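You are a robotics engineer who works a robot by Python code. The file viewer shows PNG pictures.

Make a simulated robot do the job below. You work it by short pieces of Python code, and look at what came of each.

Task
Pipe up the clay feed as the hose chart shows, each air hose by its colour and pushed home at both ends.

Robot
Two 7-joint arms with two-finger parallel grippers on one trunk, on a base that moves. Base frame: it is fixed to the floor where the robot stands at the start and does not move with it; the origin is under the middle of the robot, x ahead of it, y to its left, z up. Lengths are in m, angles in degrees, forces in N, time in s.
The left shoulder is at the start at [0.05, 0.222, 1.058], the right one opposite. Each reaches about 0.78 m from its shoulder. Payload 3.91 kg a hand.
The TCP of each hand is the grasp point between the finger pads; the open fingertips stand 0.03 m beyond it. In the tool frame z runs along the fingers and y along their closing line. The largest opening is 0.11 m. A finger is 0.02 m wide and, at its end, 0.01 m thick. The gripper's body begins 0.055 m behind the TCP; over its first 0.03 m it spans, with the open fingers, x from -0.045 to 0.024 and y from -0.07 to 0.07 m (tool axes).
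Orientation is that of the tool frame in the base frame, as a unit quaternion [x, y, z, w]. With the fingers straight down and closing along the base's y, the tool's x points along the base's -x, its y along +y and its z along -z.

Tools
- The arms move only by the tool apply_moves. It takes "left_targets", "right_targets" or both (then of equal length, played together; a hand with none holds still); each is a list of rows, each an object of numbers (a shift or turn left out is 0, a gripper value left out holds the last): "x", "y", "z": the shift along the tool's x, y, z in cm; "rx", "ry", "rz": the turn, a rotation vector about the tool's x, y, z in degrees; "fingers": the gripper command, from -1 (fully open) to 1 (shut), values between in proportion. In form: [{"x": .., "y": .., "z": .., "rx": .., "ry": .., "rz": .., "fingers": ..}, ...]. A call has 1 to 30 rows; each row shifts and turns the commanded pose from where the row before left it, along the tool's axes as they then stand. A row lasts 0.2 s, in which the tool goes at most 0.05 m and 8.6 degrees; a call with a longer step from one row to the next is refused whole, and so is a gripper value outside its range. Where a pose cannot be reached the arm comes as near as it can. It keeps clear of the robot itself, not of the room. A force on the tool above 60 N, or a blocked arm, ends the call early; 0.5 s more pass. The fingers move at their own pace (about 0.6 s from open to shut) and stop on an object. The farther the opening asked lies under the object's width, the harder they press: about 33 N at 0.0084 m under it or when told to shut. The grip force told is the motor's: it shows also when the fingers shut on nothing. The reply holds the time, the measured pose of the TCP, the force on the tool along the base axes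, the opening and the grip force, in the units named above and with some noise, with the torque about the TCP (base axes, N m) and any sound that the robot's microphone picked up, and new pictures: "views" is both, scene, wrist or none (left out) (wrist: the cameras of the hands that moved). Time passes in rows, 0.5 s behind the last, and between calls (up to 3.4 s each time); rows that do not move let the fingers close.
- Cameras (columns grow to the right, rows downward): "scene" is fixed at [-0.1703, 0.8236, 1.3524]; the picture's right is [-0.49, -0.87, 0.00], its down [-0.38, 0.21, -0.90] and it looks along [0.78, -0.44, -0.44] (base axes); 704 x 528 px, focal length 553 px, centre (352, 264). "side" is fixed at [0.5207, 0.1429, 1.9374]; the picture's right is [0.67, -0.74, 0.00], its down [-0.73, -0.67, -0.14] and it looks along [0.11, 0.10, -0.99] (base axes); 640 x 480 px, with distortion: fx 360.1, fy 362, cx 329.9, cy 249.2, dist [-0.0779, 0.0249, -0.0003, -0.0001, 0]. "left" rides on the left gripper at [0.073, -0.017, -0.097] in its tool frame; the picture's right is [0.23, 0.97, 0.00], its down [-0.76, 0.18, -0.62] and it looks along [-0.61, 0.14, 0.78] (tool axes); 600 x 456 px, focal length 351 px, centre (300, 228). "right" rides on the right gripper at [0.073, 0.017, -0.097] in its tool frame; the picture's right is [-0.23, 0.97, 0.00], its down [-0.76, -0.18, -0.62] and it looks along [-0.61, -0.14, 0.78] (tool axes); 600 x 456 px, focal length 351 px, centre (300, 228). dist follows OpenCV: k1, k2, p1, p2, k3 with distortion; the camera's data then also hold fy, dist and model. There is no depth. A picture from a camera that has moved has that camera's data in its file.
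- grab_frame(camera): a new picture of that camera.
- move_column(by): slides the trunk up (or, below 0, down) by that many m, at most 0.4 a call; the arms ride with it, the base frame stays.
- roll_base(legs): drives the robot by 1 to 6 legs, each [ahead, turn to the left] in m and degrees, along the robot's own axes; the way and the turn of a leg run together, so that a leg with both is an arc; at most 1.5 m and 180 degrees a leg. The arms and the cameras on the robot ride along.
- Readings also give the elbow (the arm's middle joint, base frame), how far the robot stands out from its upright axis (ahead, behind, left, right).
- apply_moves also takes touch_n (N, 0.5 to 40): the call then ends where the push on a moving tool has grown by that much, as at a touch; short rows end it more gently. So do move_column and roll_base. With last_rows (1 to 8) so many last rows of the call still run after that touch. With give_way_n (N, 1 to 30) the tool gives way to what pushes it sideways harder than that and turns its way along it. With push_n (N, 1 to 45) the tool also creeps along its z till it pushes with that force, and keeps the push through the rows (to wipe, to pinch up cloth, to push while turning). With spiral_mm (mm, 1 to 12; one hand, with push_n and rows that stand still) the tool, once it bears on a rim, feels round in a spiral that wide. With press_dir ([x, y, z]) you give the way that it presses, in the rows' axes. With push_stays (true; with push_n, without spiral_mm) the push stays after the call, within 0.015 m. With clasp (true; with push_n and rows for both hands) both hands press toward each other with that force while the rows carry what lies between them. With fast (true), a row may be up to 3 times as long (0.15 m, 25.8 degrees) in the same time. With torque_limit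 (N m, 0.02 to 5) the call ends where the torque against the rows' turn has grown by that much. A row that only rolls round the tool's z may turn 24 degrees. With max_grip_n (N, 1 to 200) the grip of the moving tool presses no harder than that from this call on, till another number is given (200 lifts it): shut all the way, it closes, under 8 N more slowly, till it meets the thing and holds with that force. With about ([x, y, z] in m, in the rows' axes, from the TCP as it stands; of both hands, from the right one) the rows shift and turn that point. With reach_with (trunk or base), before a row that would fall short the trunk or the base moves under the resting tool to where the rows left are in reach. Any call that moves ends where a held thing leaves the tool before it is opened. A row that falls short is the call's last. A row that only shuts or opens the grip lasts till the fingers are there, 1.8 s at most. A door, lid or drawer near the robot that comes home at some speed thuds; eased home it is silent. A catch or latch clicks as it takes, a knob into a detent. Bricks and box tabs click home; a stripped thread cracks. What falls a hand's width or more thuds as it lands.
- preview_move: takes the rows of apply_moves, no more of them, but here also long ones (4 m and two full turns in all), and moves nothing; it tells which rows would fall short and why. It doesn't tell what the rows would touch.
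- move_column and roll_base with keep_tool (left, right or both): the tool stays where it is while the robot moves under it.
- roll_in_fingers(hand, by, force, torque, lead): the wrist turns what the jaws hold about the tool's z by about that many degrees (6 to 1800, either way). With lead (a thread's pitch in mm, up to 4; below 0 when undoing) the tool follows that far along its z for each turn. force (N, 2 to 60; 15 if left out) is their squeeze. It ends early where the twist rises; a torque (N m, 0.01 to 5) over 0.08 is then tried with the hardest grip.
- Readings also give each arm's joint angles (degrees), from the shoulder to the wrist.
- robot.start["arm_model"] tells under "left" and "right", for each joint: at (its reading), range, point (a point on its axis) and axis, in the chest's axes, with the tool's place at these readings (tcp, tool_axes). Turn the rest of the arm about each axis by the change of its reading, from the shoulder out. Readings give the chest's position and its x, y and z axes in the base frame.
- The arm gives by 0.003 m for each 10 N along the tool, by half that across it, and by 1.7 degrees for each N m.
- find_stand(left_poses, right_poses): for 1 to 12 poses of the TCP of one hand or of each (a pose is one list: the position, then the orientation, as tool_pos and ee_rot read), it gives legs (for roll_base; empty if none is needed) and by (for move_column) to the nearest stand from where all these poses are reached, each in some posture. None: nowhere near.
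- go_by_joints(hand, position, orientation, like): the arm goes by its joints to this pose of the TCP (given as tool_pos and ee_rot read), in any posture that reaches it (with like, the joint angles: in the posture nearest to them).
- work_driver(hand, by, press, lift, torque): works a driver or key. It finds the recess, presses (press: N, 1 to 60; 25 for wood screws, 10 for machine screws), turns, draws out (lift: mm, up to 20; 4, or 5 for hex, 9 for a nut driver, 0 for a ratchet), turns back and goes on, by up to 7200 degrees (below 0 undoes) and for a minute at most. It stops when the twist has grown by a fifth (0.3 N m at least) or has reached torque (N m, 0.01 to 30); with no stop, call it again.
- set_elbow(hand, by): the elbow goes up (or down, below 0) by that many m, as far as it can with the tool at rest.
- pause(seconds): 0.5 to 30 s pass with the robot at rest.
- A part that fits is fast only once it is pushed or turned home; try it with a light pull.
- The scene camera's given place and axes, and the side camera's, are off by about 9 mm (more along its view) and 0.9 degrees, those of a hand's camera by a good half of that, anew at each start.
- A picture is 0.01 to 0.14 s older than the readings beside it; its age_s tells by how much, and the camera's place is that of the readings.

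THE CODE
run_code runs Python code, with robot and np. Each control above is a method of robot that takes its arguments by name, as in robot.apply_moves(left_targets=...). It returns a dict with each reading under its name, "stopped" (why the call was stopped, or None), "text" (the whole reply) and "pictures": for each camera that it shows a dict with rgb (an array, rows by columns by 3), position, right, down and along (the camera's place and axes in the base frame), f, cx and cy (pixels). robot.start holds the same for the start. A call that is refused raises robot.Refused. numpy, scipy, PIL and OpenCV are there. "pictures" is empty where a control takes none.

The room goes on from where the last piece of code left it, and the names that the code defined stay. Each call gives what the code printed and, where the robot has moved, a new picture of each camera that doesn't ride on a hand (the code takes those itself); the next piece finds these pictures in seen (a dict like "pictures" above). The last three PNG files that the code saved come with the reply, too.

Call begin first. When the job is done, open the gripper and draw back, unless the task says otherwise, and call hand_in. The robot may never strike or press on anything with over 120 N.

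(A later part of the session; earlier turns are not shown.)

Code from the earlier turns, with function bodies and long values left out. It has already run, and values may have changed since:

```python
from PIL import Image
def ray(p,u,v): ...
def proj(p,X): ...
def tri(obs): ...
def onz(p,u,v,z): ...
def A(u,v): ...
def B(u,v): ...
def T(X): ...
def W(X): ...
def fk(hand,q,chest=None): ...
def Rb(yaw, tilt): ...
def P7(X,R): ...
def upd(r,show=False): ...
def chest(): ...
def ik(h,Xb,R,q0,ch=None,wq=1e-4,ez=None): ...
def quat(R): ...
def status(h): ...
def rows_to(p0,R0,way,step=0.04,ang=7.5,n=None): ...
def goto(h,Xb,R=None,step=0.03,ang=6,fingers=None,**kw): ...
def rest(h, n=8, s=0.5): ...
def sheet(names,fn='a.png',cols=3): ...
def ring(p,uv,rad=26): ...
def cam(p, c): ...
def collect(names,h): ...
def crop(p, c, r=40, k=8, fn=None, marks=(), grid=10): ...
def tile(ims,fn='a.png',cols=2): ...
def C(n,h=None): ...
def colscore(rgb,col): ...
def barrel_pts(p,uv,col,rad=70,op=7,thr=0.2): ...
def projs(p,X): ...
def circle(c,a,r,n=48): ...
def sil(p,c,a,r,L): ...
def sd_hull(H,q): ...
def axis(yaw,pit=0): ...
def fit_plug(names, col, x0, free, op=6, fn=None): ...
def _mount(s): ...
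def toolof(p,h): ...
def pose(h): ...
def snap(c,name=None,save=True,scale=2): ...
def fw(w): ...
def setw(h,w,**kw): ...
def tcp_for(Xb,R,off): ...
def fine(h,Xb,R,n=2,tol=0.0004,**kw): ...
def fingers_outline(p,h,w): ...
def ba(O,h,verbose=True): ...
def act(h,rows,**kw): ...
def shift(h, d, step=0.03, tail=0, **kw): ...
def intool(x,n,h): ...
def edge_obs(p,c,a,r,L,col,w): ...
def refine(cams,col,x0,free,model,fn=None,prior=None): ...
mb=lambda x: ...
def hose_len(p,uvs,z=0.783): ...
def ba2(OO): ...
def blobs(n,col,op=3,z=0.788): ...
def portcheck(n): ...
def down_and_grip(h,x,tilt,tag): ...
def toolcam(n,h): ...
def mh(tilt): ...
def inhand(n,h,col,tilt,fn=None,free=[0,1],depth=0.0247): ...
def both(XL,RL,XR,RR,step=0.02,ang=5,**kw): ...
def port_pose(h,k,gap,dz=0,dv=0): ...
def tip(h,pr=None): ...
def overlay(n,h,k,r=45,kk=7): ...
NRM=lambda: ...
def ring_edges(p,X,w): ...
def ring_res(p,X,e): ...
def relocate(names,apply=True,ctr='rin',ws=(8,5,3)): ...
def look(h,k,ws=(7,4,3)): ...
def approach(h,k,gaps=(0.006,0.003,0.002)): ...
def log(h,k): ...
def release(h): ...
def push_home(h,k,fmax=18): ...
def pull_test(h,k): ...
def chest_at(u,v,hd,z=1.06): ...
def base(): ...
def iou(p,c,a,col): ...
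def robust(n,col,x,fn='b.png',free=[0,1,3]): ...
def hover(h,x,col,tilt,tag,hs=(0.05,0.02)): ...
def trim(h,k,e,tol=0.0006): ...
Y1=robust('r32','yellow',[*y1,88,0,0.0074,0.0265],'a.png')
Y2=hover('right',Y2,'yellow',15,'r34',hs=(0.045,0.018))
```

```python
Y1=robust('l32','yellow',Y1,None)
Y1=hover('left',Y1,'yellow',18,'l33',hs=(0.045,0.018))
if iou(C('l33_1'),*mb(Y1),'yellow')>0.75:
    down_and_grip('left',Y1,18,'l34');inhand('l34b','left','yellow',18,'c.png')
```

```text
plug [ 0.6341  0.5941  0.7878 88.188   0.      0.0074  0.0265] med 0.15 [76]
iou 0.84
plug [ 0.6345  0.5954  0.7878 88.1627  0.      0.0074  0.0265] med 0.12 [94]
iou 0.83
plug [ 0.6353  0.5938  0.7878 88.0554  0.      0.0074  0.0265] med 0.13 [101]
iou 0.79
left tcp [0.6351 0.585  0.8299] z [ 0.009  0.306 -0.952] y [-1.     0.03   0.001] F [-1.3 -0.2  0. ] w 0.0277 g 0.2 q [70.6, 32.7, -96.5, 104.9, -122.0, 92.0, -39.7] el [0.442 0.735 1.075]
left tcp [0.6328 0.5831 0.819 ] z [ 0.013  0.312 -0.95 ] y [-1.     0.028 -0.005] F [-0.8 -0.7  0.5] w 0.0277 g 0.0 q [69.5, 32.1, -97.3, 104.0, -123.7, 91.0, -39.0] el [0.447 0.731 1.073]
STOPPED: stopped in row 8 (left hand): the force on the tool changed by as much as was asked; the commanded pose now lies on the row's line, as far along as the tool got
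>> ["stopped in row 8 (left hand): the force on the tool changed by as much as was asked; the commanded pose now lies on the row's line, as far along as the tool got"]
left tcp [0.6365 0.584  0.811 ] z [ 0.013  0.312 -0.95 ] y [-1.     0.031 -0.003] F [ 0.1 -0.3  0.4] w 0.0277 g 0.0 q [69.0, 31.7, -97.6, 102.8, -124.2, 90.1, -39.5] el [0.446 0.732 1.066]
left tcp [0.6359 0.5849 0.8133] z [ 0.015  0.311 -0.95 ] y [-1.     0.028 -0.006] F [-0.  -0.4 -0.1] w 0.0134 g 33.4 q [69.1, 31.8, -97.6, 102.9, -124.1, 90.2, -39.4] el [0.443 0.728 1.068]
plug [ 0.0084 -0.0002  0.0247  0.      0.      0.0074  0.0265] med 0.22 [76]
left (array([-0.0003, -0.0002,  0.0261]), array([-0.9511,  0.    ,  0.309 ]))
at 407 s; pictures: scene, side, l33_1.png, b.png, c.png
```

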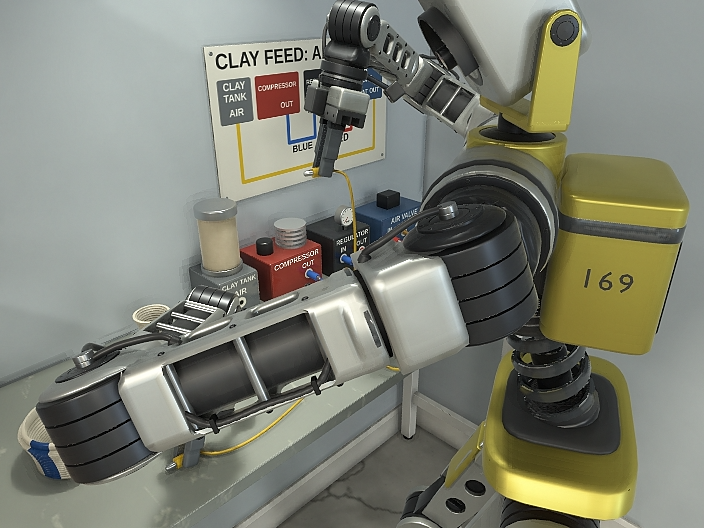

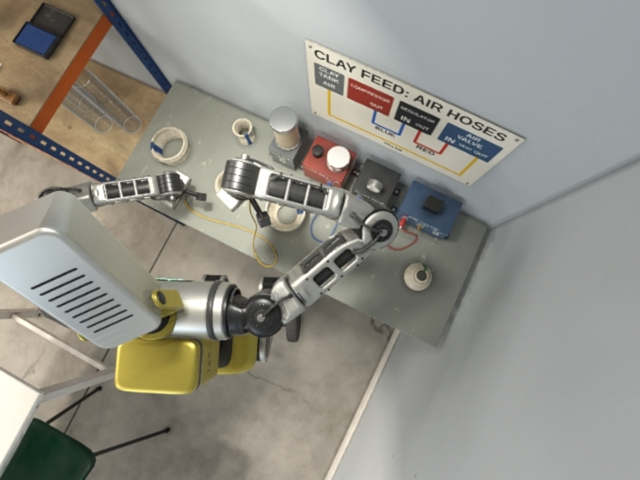

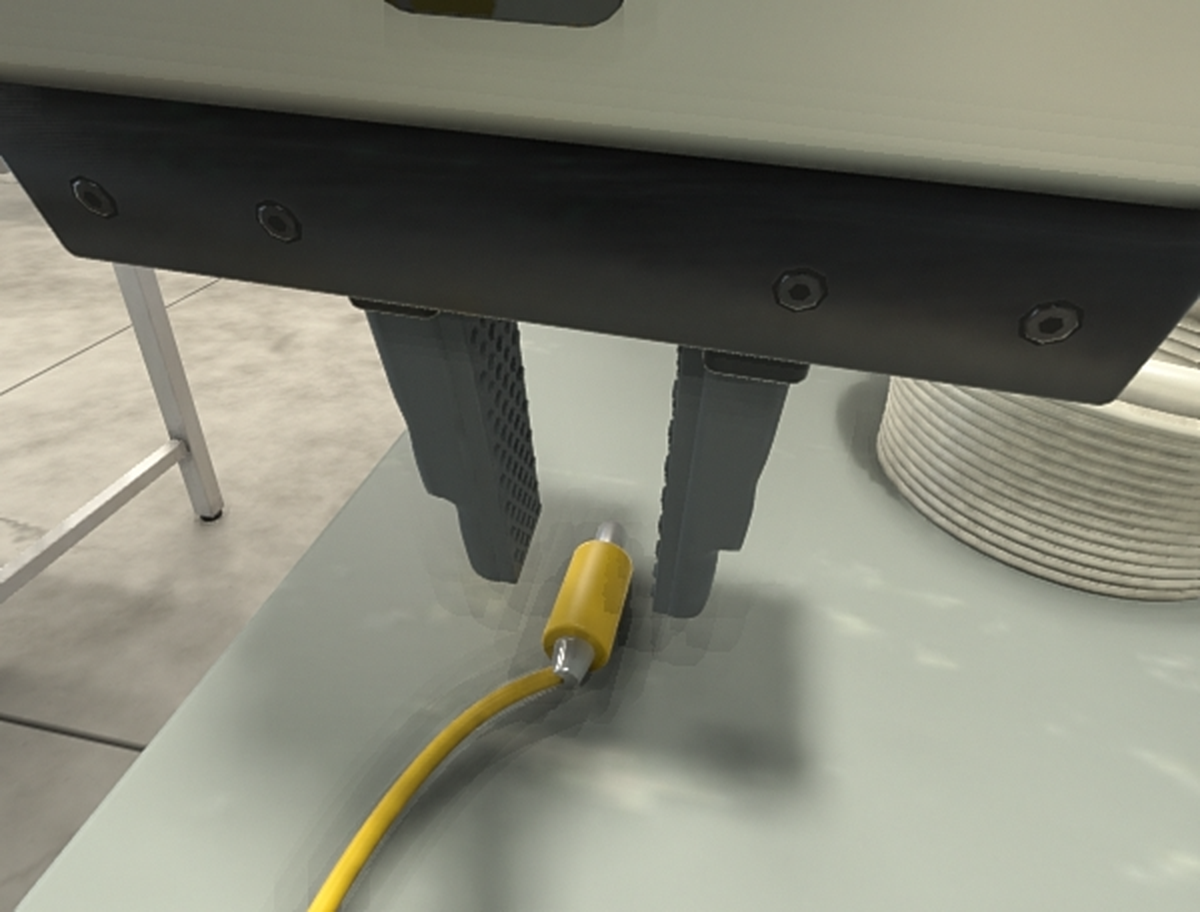

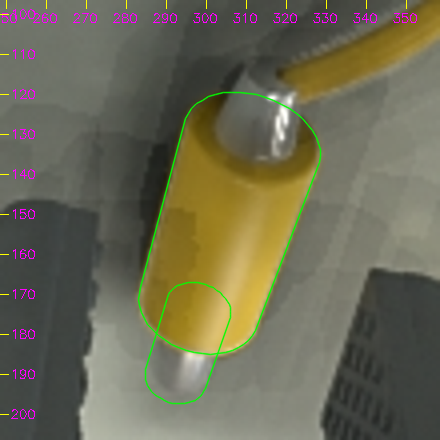

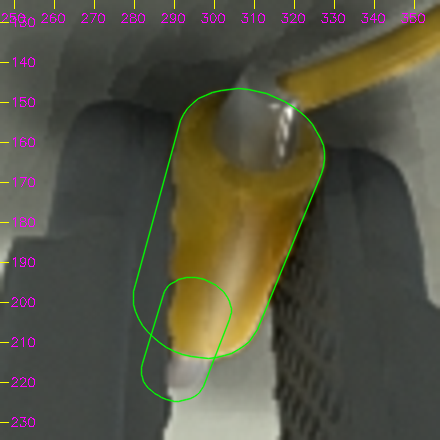

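```python
both([0.65,0.59,0.95],Rb(80,18),[0.70,0.24,1.13],Rb(60,15),step=0.012)
both([0.68,0.60,1.08],Rb(50,18),[0.73,0.14,1.12],Rb(35,15),step=0.012);status('left');status('right')
upd(robot.move_column(by=0.07))
r=upd(robot.roll_base(legs=[[0,-20],[-0.02,0]],keep_tool='both'));base();status('left');status('right')
```

```text
left tcp [0.6792 0.6005 1.0815] z [ 0.199  0.238 -0.951] y [-0.764  0.645  0.002] F [ 1.1 -0.4 -0.3] w 0.0133 g 33.2 q [99.3, 36.8, -82.9, 107.0, -97.4, 101.7, -86.3] el [0.434 0.75  1.206]
right tcp [0.7289 0.1411 1.1212] z [ 0.219  0.146 -0.965] y [-0.568  0.823 -0.004] F [0.2 0.  0.8] w 0.0133 g 32.9 q [95.6, 80.7, -61.0, 133.7, 104.3, -103.1, 44.6] el [ 0.637 -0.142  1.18 ]
base [0.3053 0.2751] 4.2 [0.45, 0.293, 0.545, 0.501] 1.2337
left tcp [0.679  0.6003 1.1504] z [ 0.203  0.234 -0.951] y [-0.762  0.648 -0.003] F [0.3 0.3 0.1] w 0.0133 g 32.7 q [99.6, 64.0, -80.7, 120.7, -95.3, 106.6, -80.9] el [0.464 0.77  1.261]
right tcp [0.7292 0.1407 1.1926] z [ 0.217  0.15  -0.965] y [-0.575  0.818 -0.002] F [-1.  -0.4  0.6] w 0.0133 g 33.4 q [95.8, 48.6, -68.0, 114.1, 95.5, -100.0, 35.8] el [ 0.596 -0.136  1.263]
at 418 s; pictures: scene, side
```

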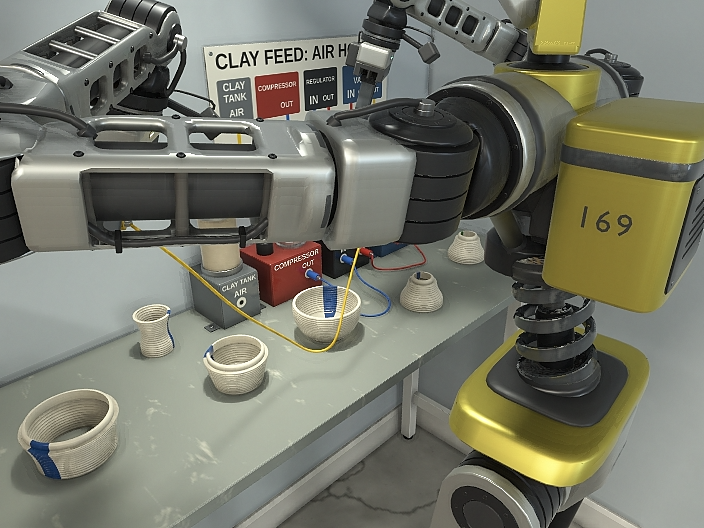

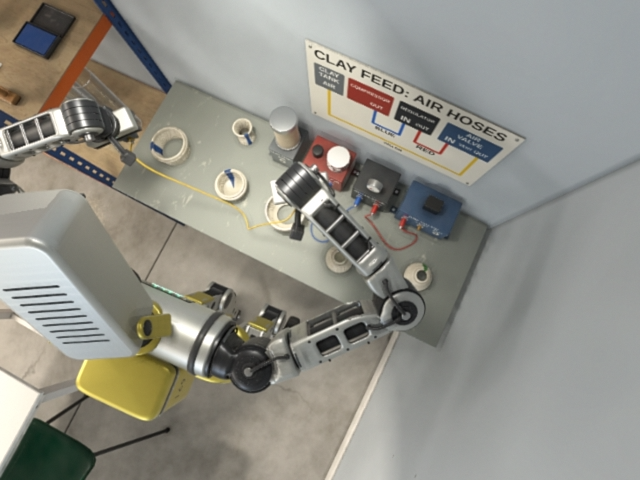

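```python
both([0.68,0.56,1.19],Rb(25,18),[0.71,0.02,1.19],Rb(15,15),step=0.012,ang=4)
both([0.68,0.38,1.19],Rb(0,18),[0.69,-0.16,1.19],Rb(0,15),step=0.012,ang=4);upd(robot.pause(seconds=1.5));status('left');status('right')
```

```text
left tcp [0.681  0.38   1.1894] z [ 0.312  0.003 -0.95 ] y [-0.001  1.     0.002] F [-0.7  0.2 -0.7] w 0.0133 g 33.4 q [103.5, 31.1, -76.0, 117.6, -88.0, 100.8, -97.9] el [0.581 0.66  1.298]
right tcp [ 0.6872 -0.1601  1.1901] z [ 0.259 -0.004 -0.966] y [ 0.     1.    -0.004] F [ 0.3 -0.6 -0.1] w 0.0133 g 32.9 q [89.5, 93.4, -61.3, 109.2, 93.9, -102.5, 20.4] el [ 0.396 -0.237  1.238]
at 426 s; pictures: scene, side
```

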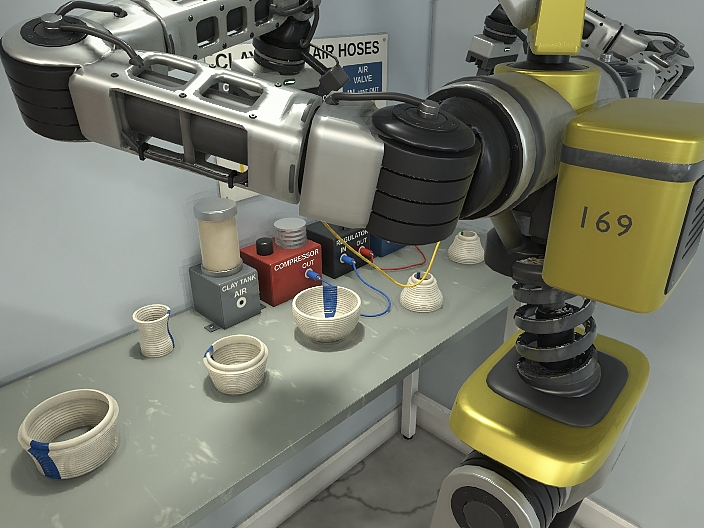

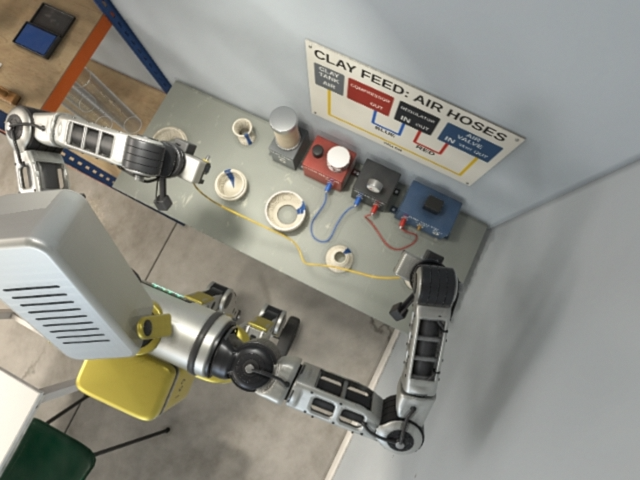

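```python
upd(robot.move_column(by=-0.09))
both([0.665,0.40,1.06],Rb(0,18),[0.68,-0.18,1.06],Rb(0,15),step=0.008)
upd(robot.move_column(by=-0.06));status('left');status('right')
snap('left','l35');snap('right','r38')
```

```text
left tcp [0.6632 0.3988 0.9998] z [ 0.311 -0.001 -0.95 ] y [ 0.001  1.    -0.001] F [0.2 0.1 0.5] w 0.0133 g 33.5 q [99.3, 36.7, -78.8, 125.9, -92.2, 97.6, -95.8] el [0.57  0.681 1.129]
right tcp [ 0.6797 -0.1799  0.9986] z [ 0.255  0.002 -0.967] y [0.002 1.    0.002] F [ 0.9 -0.1 -0.6] w 0.0133 g 32.8 q [92.3, 99.2, -72.6, 110.7, 92.7, -94.2, 16.1] el [ 0.363 -0.24   1.09 ]
at 431 s; pictures: scene, side, l35.png, r38.png
```

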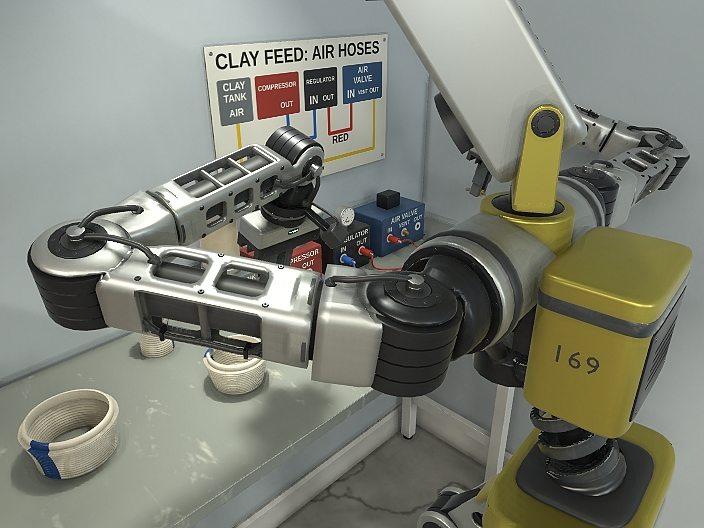

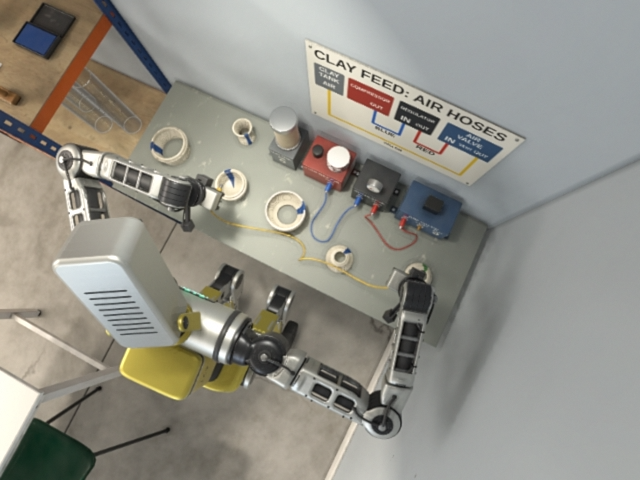

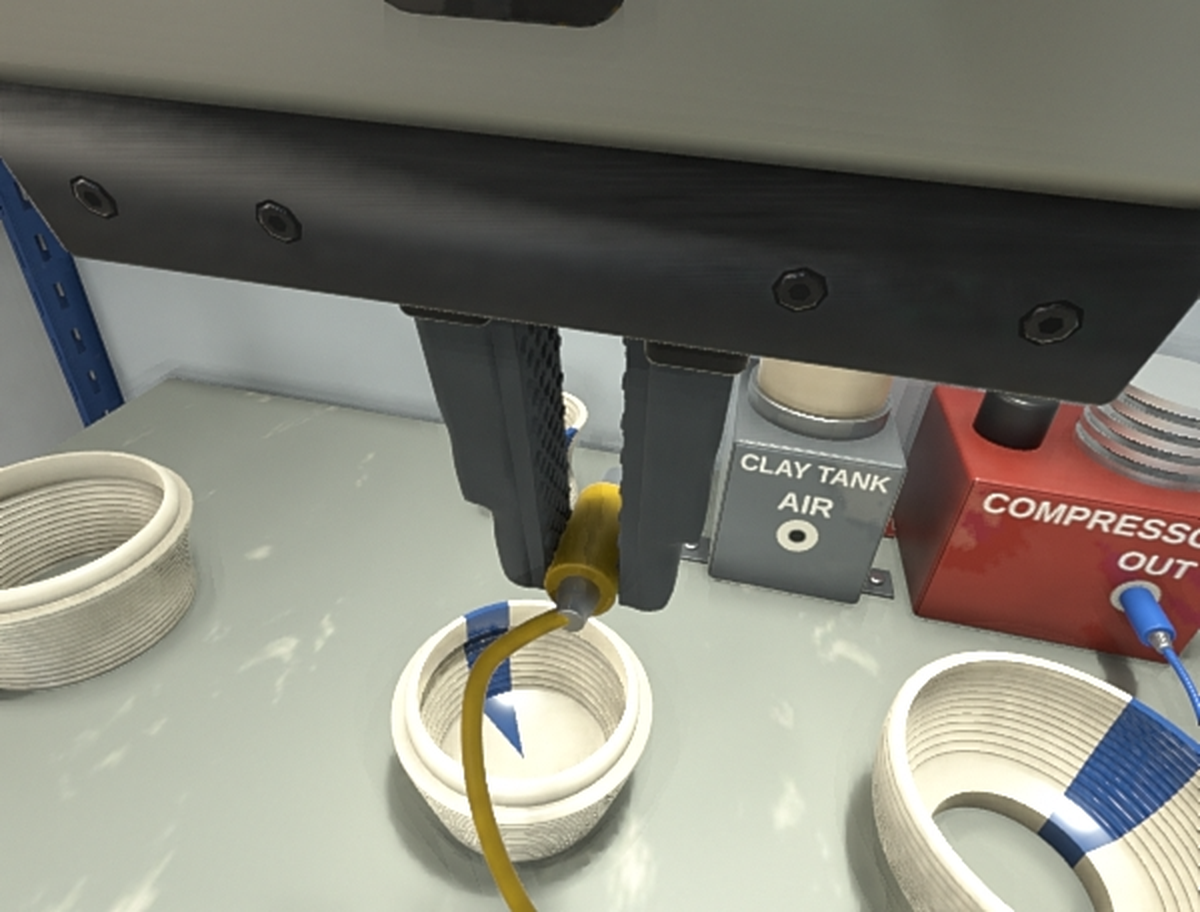

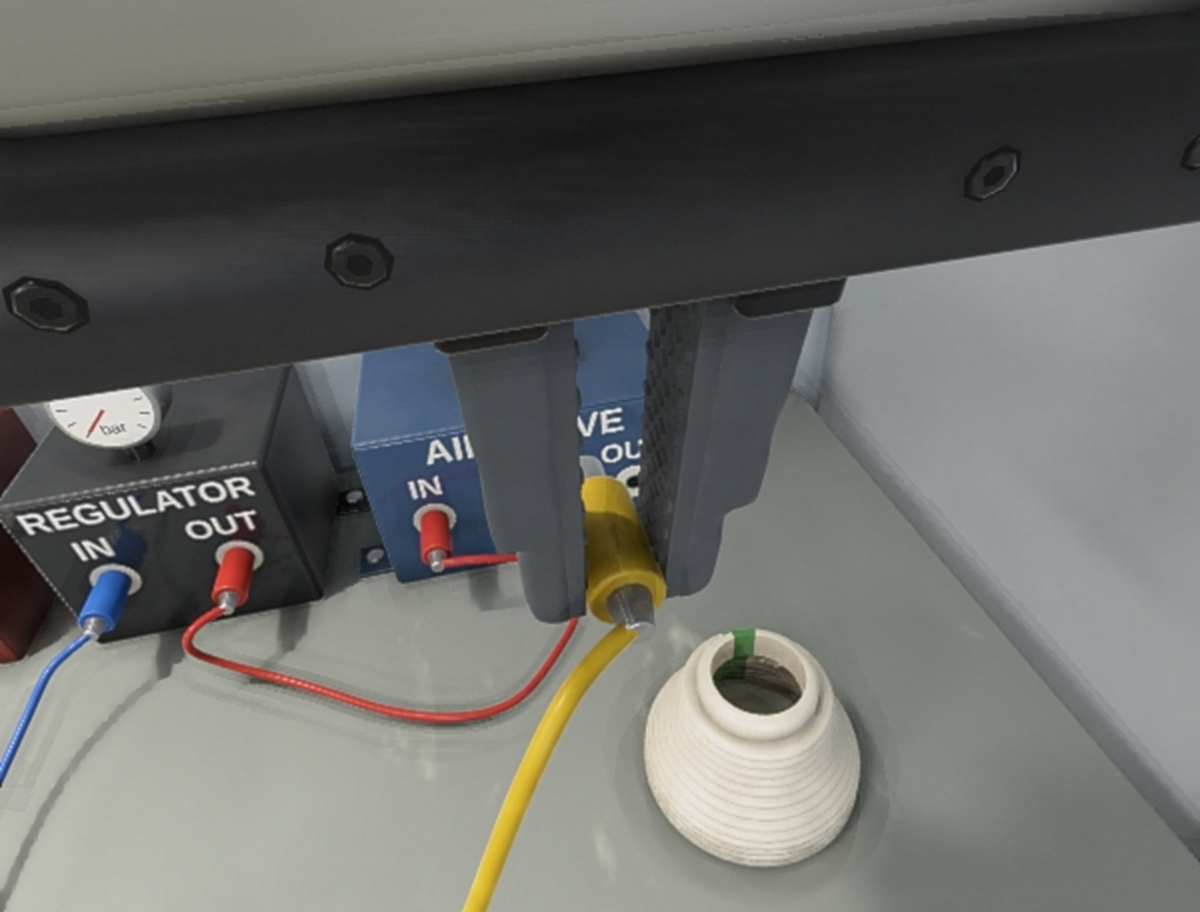

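```python
def sidecrop(fn='a.png'):
    p=snap('side',save=False);Image.fromarray(p['rgb'][140:330,190:470]).resize((1400,950),Image.LANCZOS).save(fn)
sidecrop('a.png')
both([0.66,0.40,0.93],Rb(0,18),[0.645,-0.17,0.90],Rb(0,15),step=0.008);status('left');status('right')
sidecrop('b.png')
```

```text
left tcp [0.6595 0.3995 0.9298] z [ 0.302  0.001 -0.953] y [-0.001  1.     0.001] F [ 0.5 -0.1 -0.2] w 0.0133 g 32.8 q [91.2, 38.0, -85.6, 129.7, -103.7, 92.5, -93.3] el [0.567 0.685 1.093]
right tcp [ 0.6468 -0.1687  0.9001] z [ 0.255  0.001 -0.967] y [0.    1.    0.001] F [-0.5  0.3 -0.4] w 0.0133 g 32.7 q [83.4, 108.8, -85.3, 121.5, 86.6, -73.4, 17.8] el [ 0.316 -0.234  1.092]
at 435 s; pictures: scene, side, a.png, b.png
```

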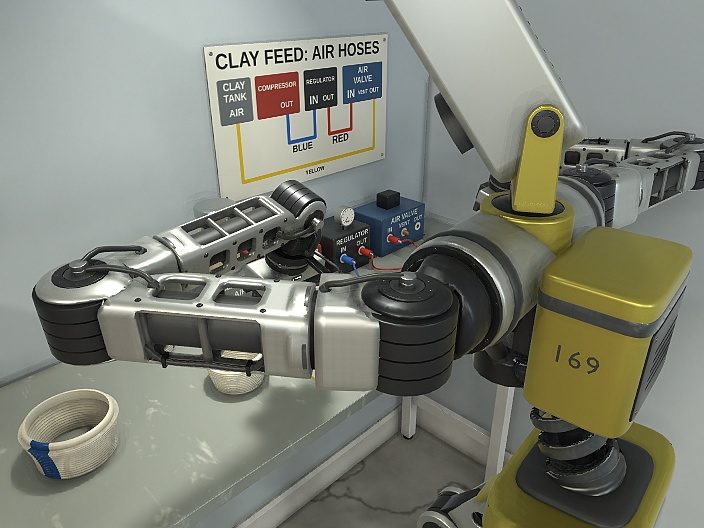

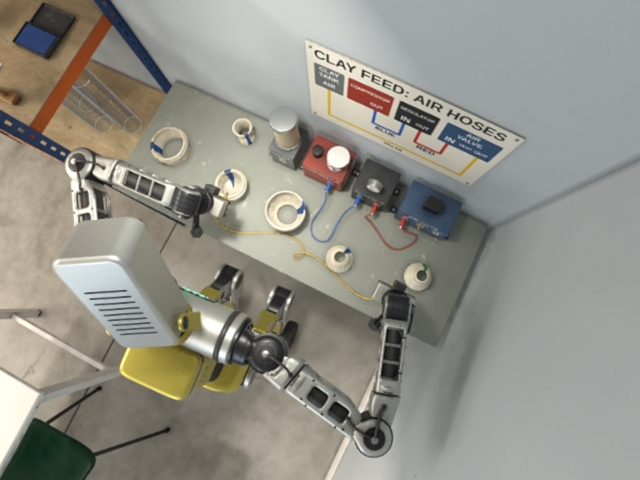

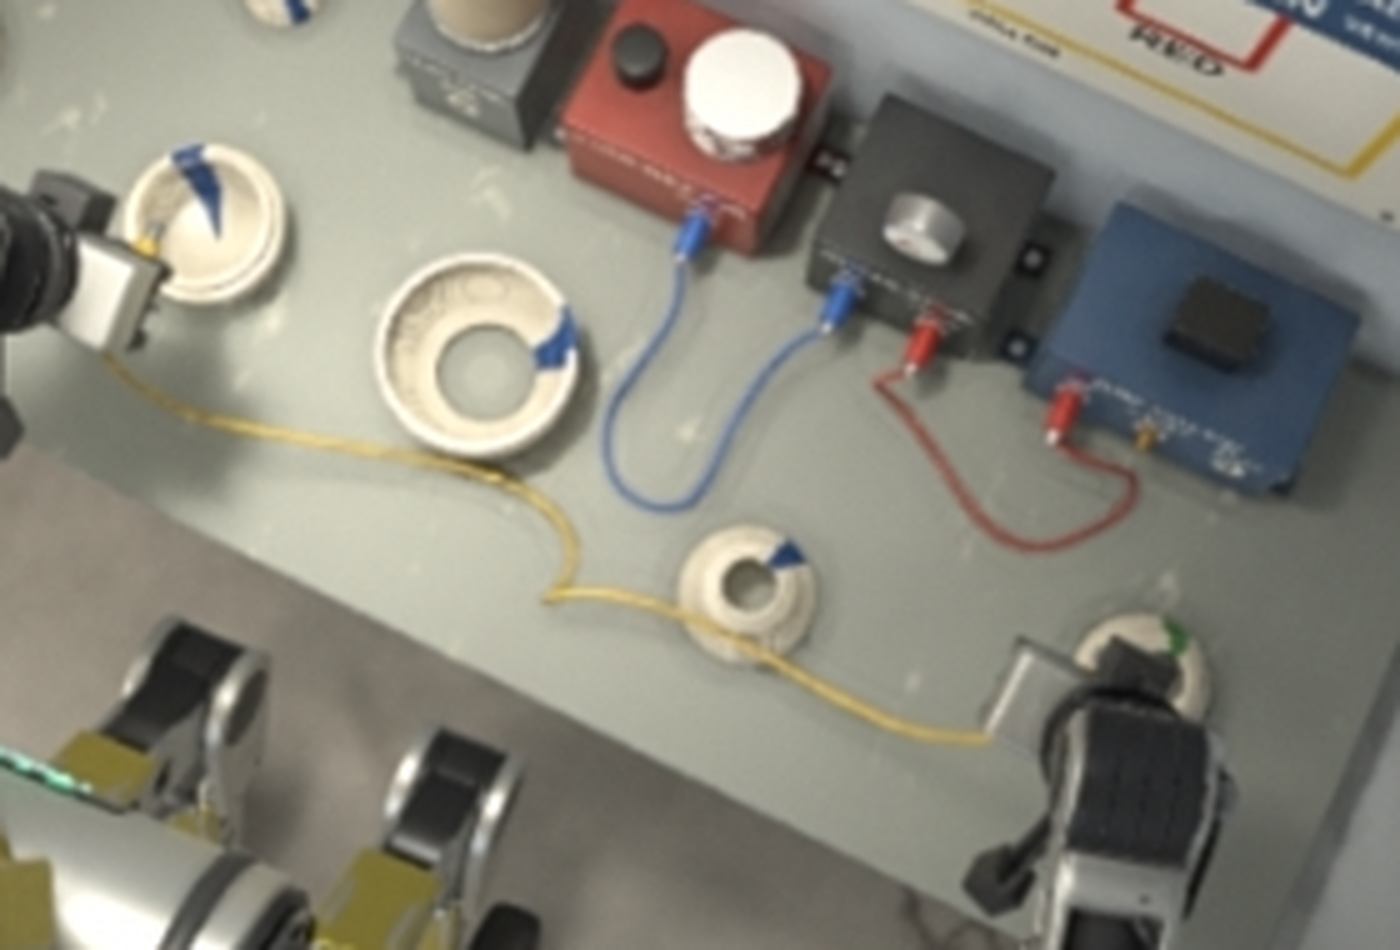

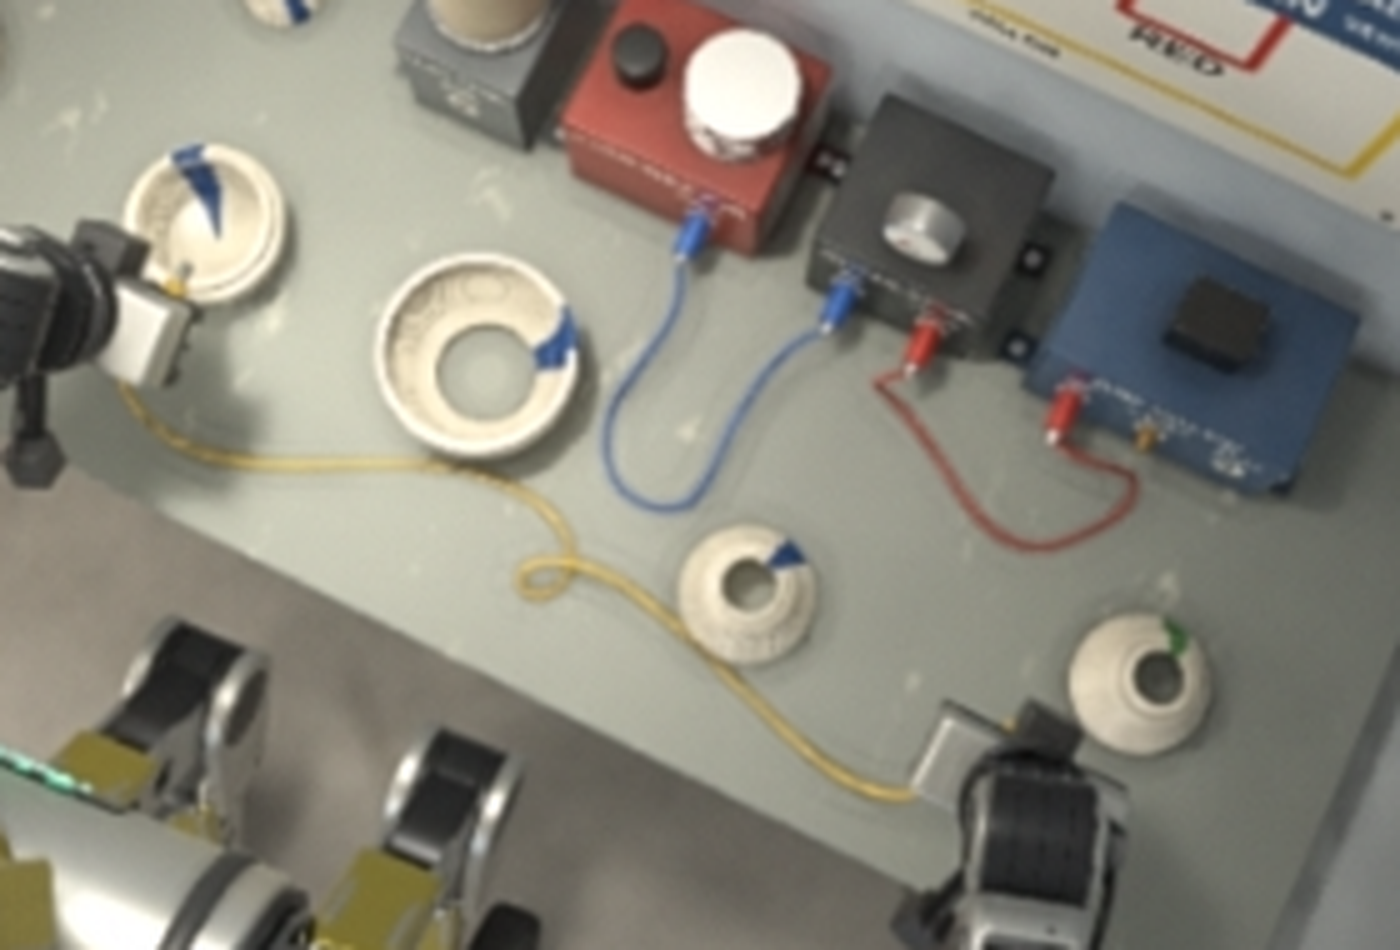

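```python
both([0.66,0.47,0.91],Rb(10,18),[0.645,-0.23,0.90],Rb(0,15),step=0.006);status('left');status('right')
sidecrop('a.png')
both([0.70,0.39,0.905],Rb(5,18),[0.70,-0.19,0.90],Rb(0,15),step=0.006)
both([0.77,0.34,0.90],Rb(0,18),[0.76,-0.18,0.90],Rb(0,15),step=0.006);status('left');status('right')
sidecrop('b.png')
```

```text
left tcp [0.6603 0.4718 0.9109] z [ 0.305  0.051 -0.951] y [-0.171  0.985 -0.002] F [ 0.1 -0.8 -0.2] w 0.0133 g 32.7 q [88.6, 51.9, -86.7, 133.1, -107.1, 91.0, -93.8] el [0.52  0.738 1.08 ]
right tcp [ 0.6453 -0.2311  0.9007] z [ 0.261 -0.003 -0.965] y [ 0.001  1.    -0.003] F [ 0.9  0.2 -0.2] w 0.0133 g 33.1 q [83.5, 110.9, -85.5, 111.0, 90.2, -72.6, 4.7] el [ 0.304 -0.23   1.094]
left tcp [0.7694 0.3403 0.9008] z [ 0.307 -0.001 -0.952] y [ 0.002  1.    -0.   ] F [-0.9  0.1  0.1] w 0.0133 g 32.7 q [88.7, 21.2, -88.7, 99.7, -108.2, 86.0, -105.6] el [0.615 0.615 1.076]
right tcp [ 0.7597 -0.1792  0.8984] z [ 0.257  0.005 -0.966] y [-0.     1.     0.005] F [ 0.4 -0.2 -1.6] w 0.0133 g 33.0 q [81.5, 87.4, -81.1, 97.9, 85.9, -76.0, 15.2] el [ 0.426 -0.233  1.08 ]
at 445 s; pictures: scene, side, a.png, b.png
```

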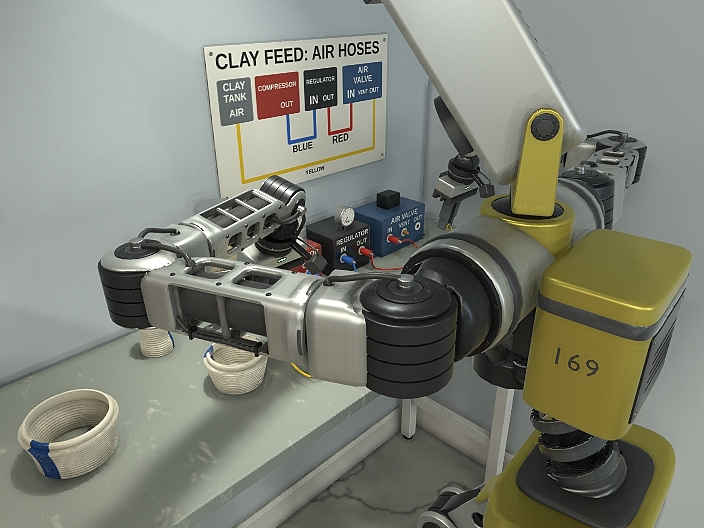

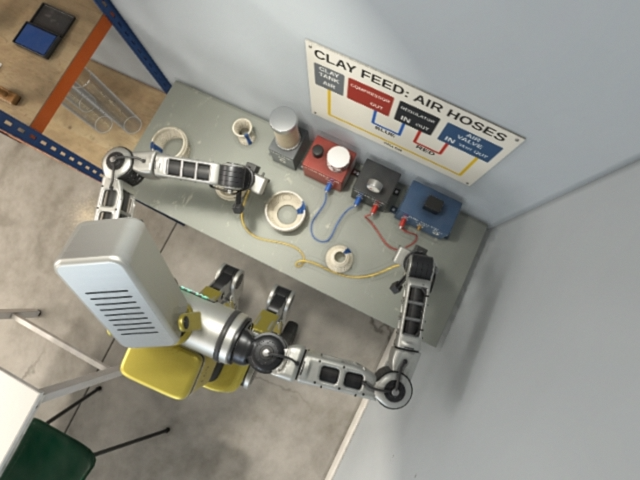

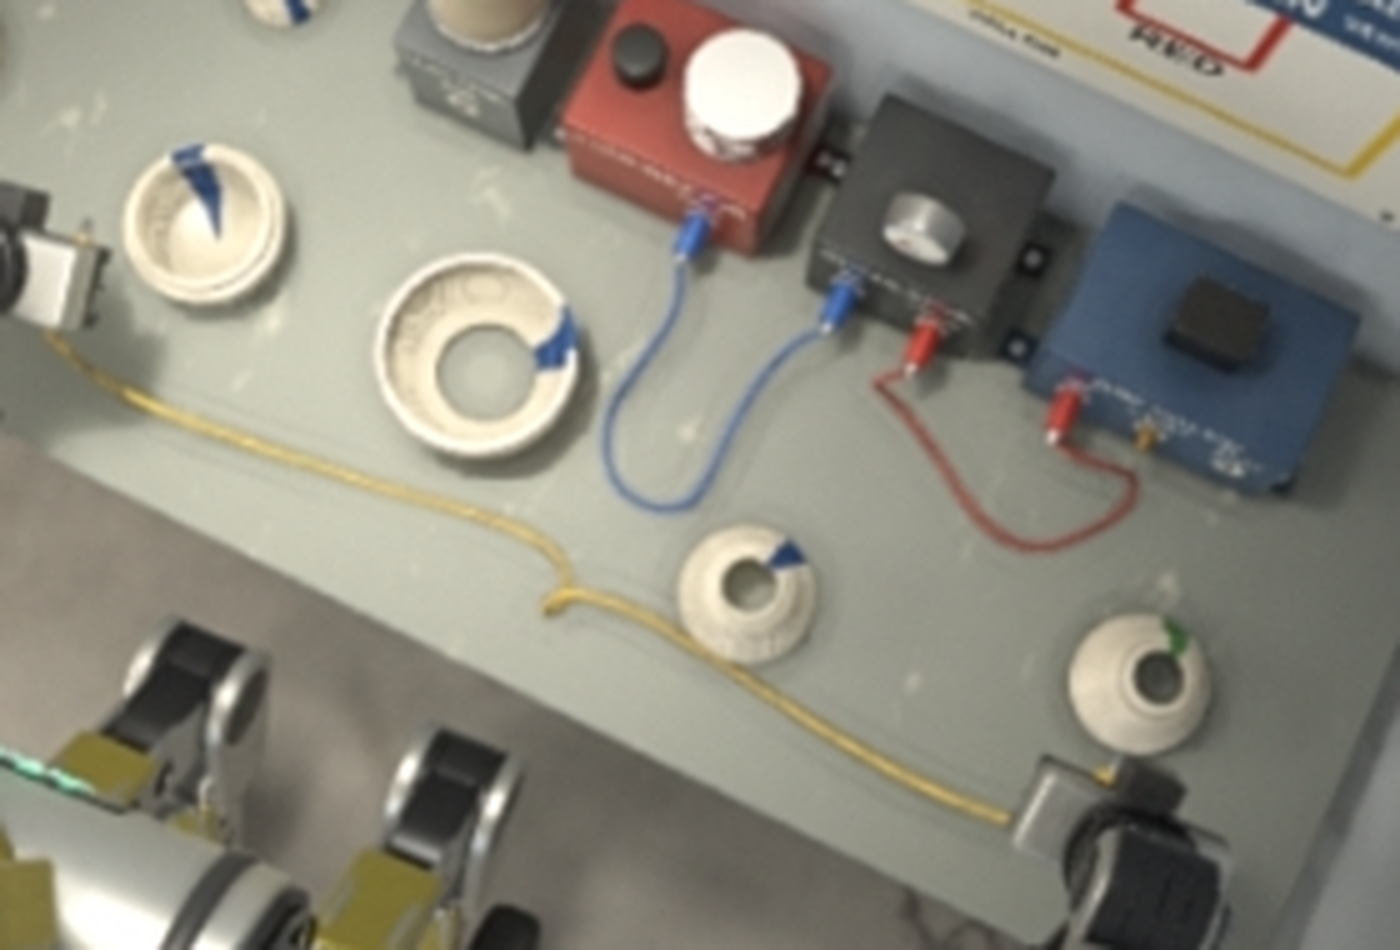

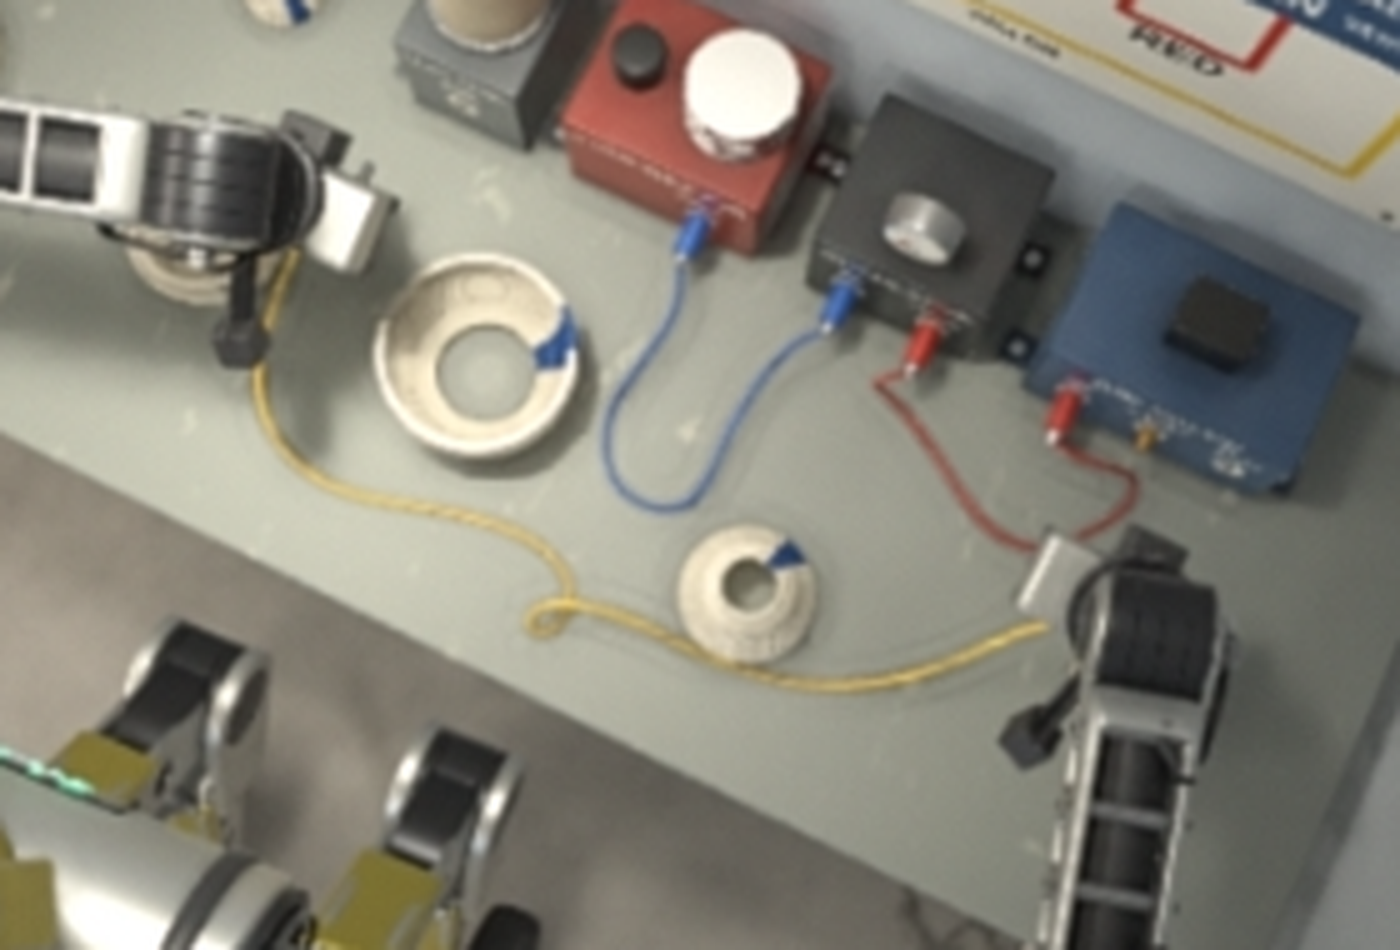

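```python
snap('left','l36',save=False);inhand('l36','left','yellow',18);snap('right','r39',save=False);inhand('r39','right','yellow',15)
relocate(['l36','r39'],ctr='comp',ws=(10,6,3))
XL,RL=port_pose('left','tank',0.025);XR,RR=port_pose('right','vout',0.025)
both(XL+[-0.015,0,0.02],RL,XR+[-0.02,0.015,0.03],RR,step=0.006)
both(XL,RL,XR,RR,step=0.006);upd(robot.pause(seconds=1));status('left');status('right')
sidecrop('a.png');snap('left','l37');snap('right','r40')
```

```text
plug [ 0.0085 -0.0003  0.0247  0.      0.      0.0074  0.0265] med 0.36 [73]
left (array([-0.0005, -0.0003,  0.0261]), array([-0.9511,  0.    ,  0.309 ]))
plug [0.0083 0.0004 0.0247 0.     0.     0.0074 0.0265] med 0.36 [82]
right (array([-0.0016,  0.0004,  0.026 ]), array([-0.9659,  0.    ,  0.2588]))
shift mm/mrad [ 0.    1.52  0.68 -0.98] med 0.16 [('l36', 'tank', 23), ('r39', 'rout', 44), ('r39', 'vin', 46)]
left tcp [0.8186 0.3219 0.8513] z [ 0.313  0.004 -0.95 ] y [0.001 1.    0.004] F [ 0.2  0.2 -0.5] w 0.0133 g 32.7 q [83.8, 13.7, -92.3, 83.5, -112.7, 78.6, -111.9] el [0.621 0.574 1.057]
right tcp [ 0.8198 -0.2286  0.8525] z [ 0.263 -0.002 -0.965] y [-0.002  1.    -0.003] F [ 0.1  0.2 -1.6] w 0.0133 g 33.1 q [76.1, 75.6, -82.1, 73.2, 87.7, -68.4, 1.9] el [ 0.482 -0.217  1.067]
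at 450 s; pictures: scene, side, a.png, l37.png, r40.png
```

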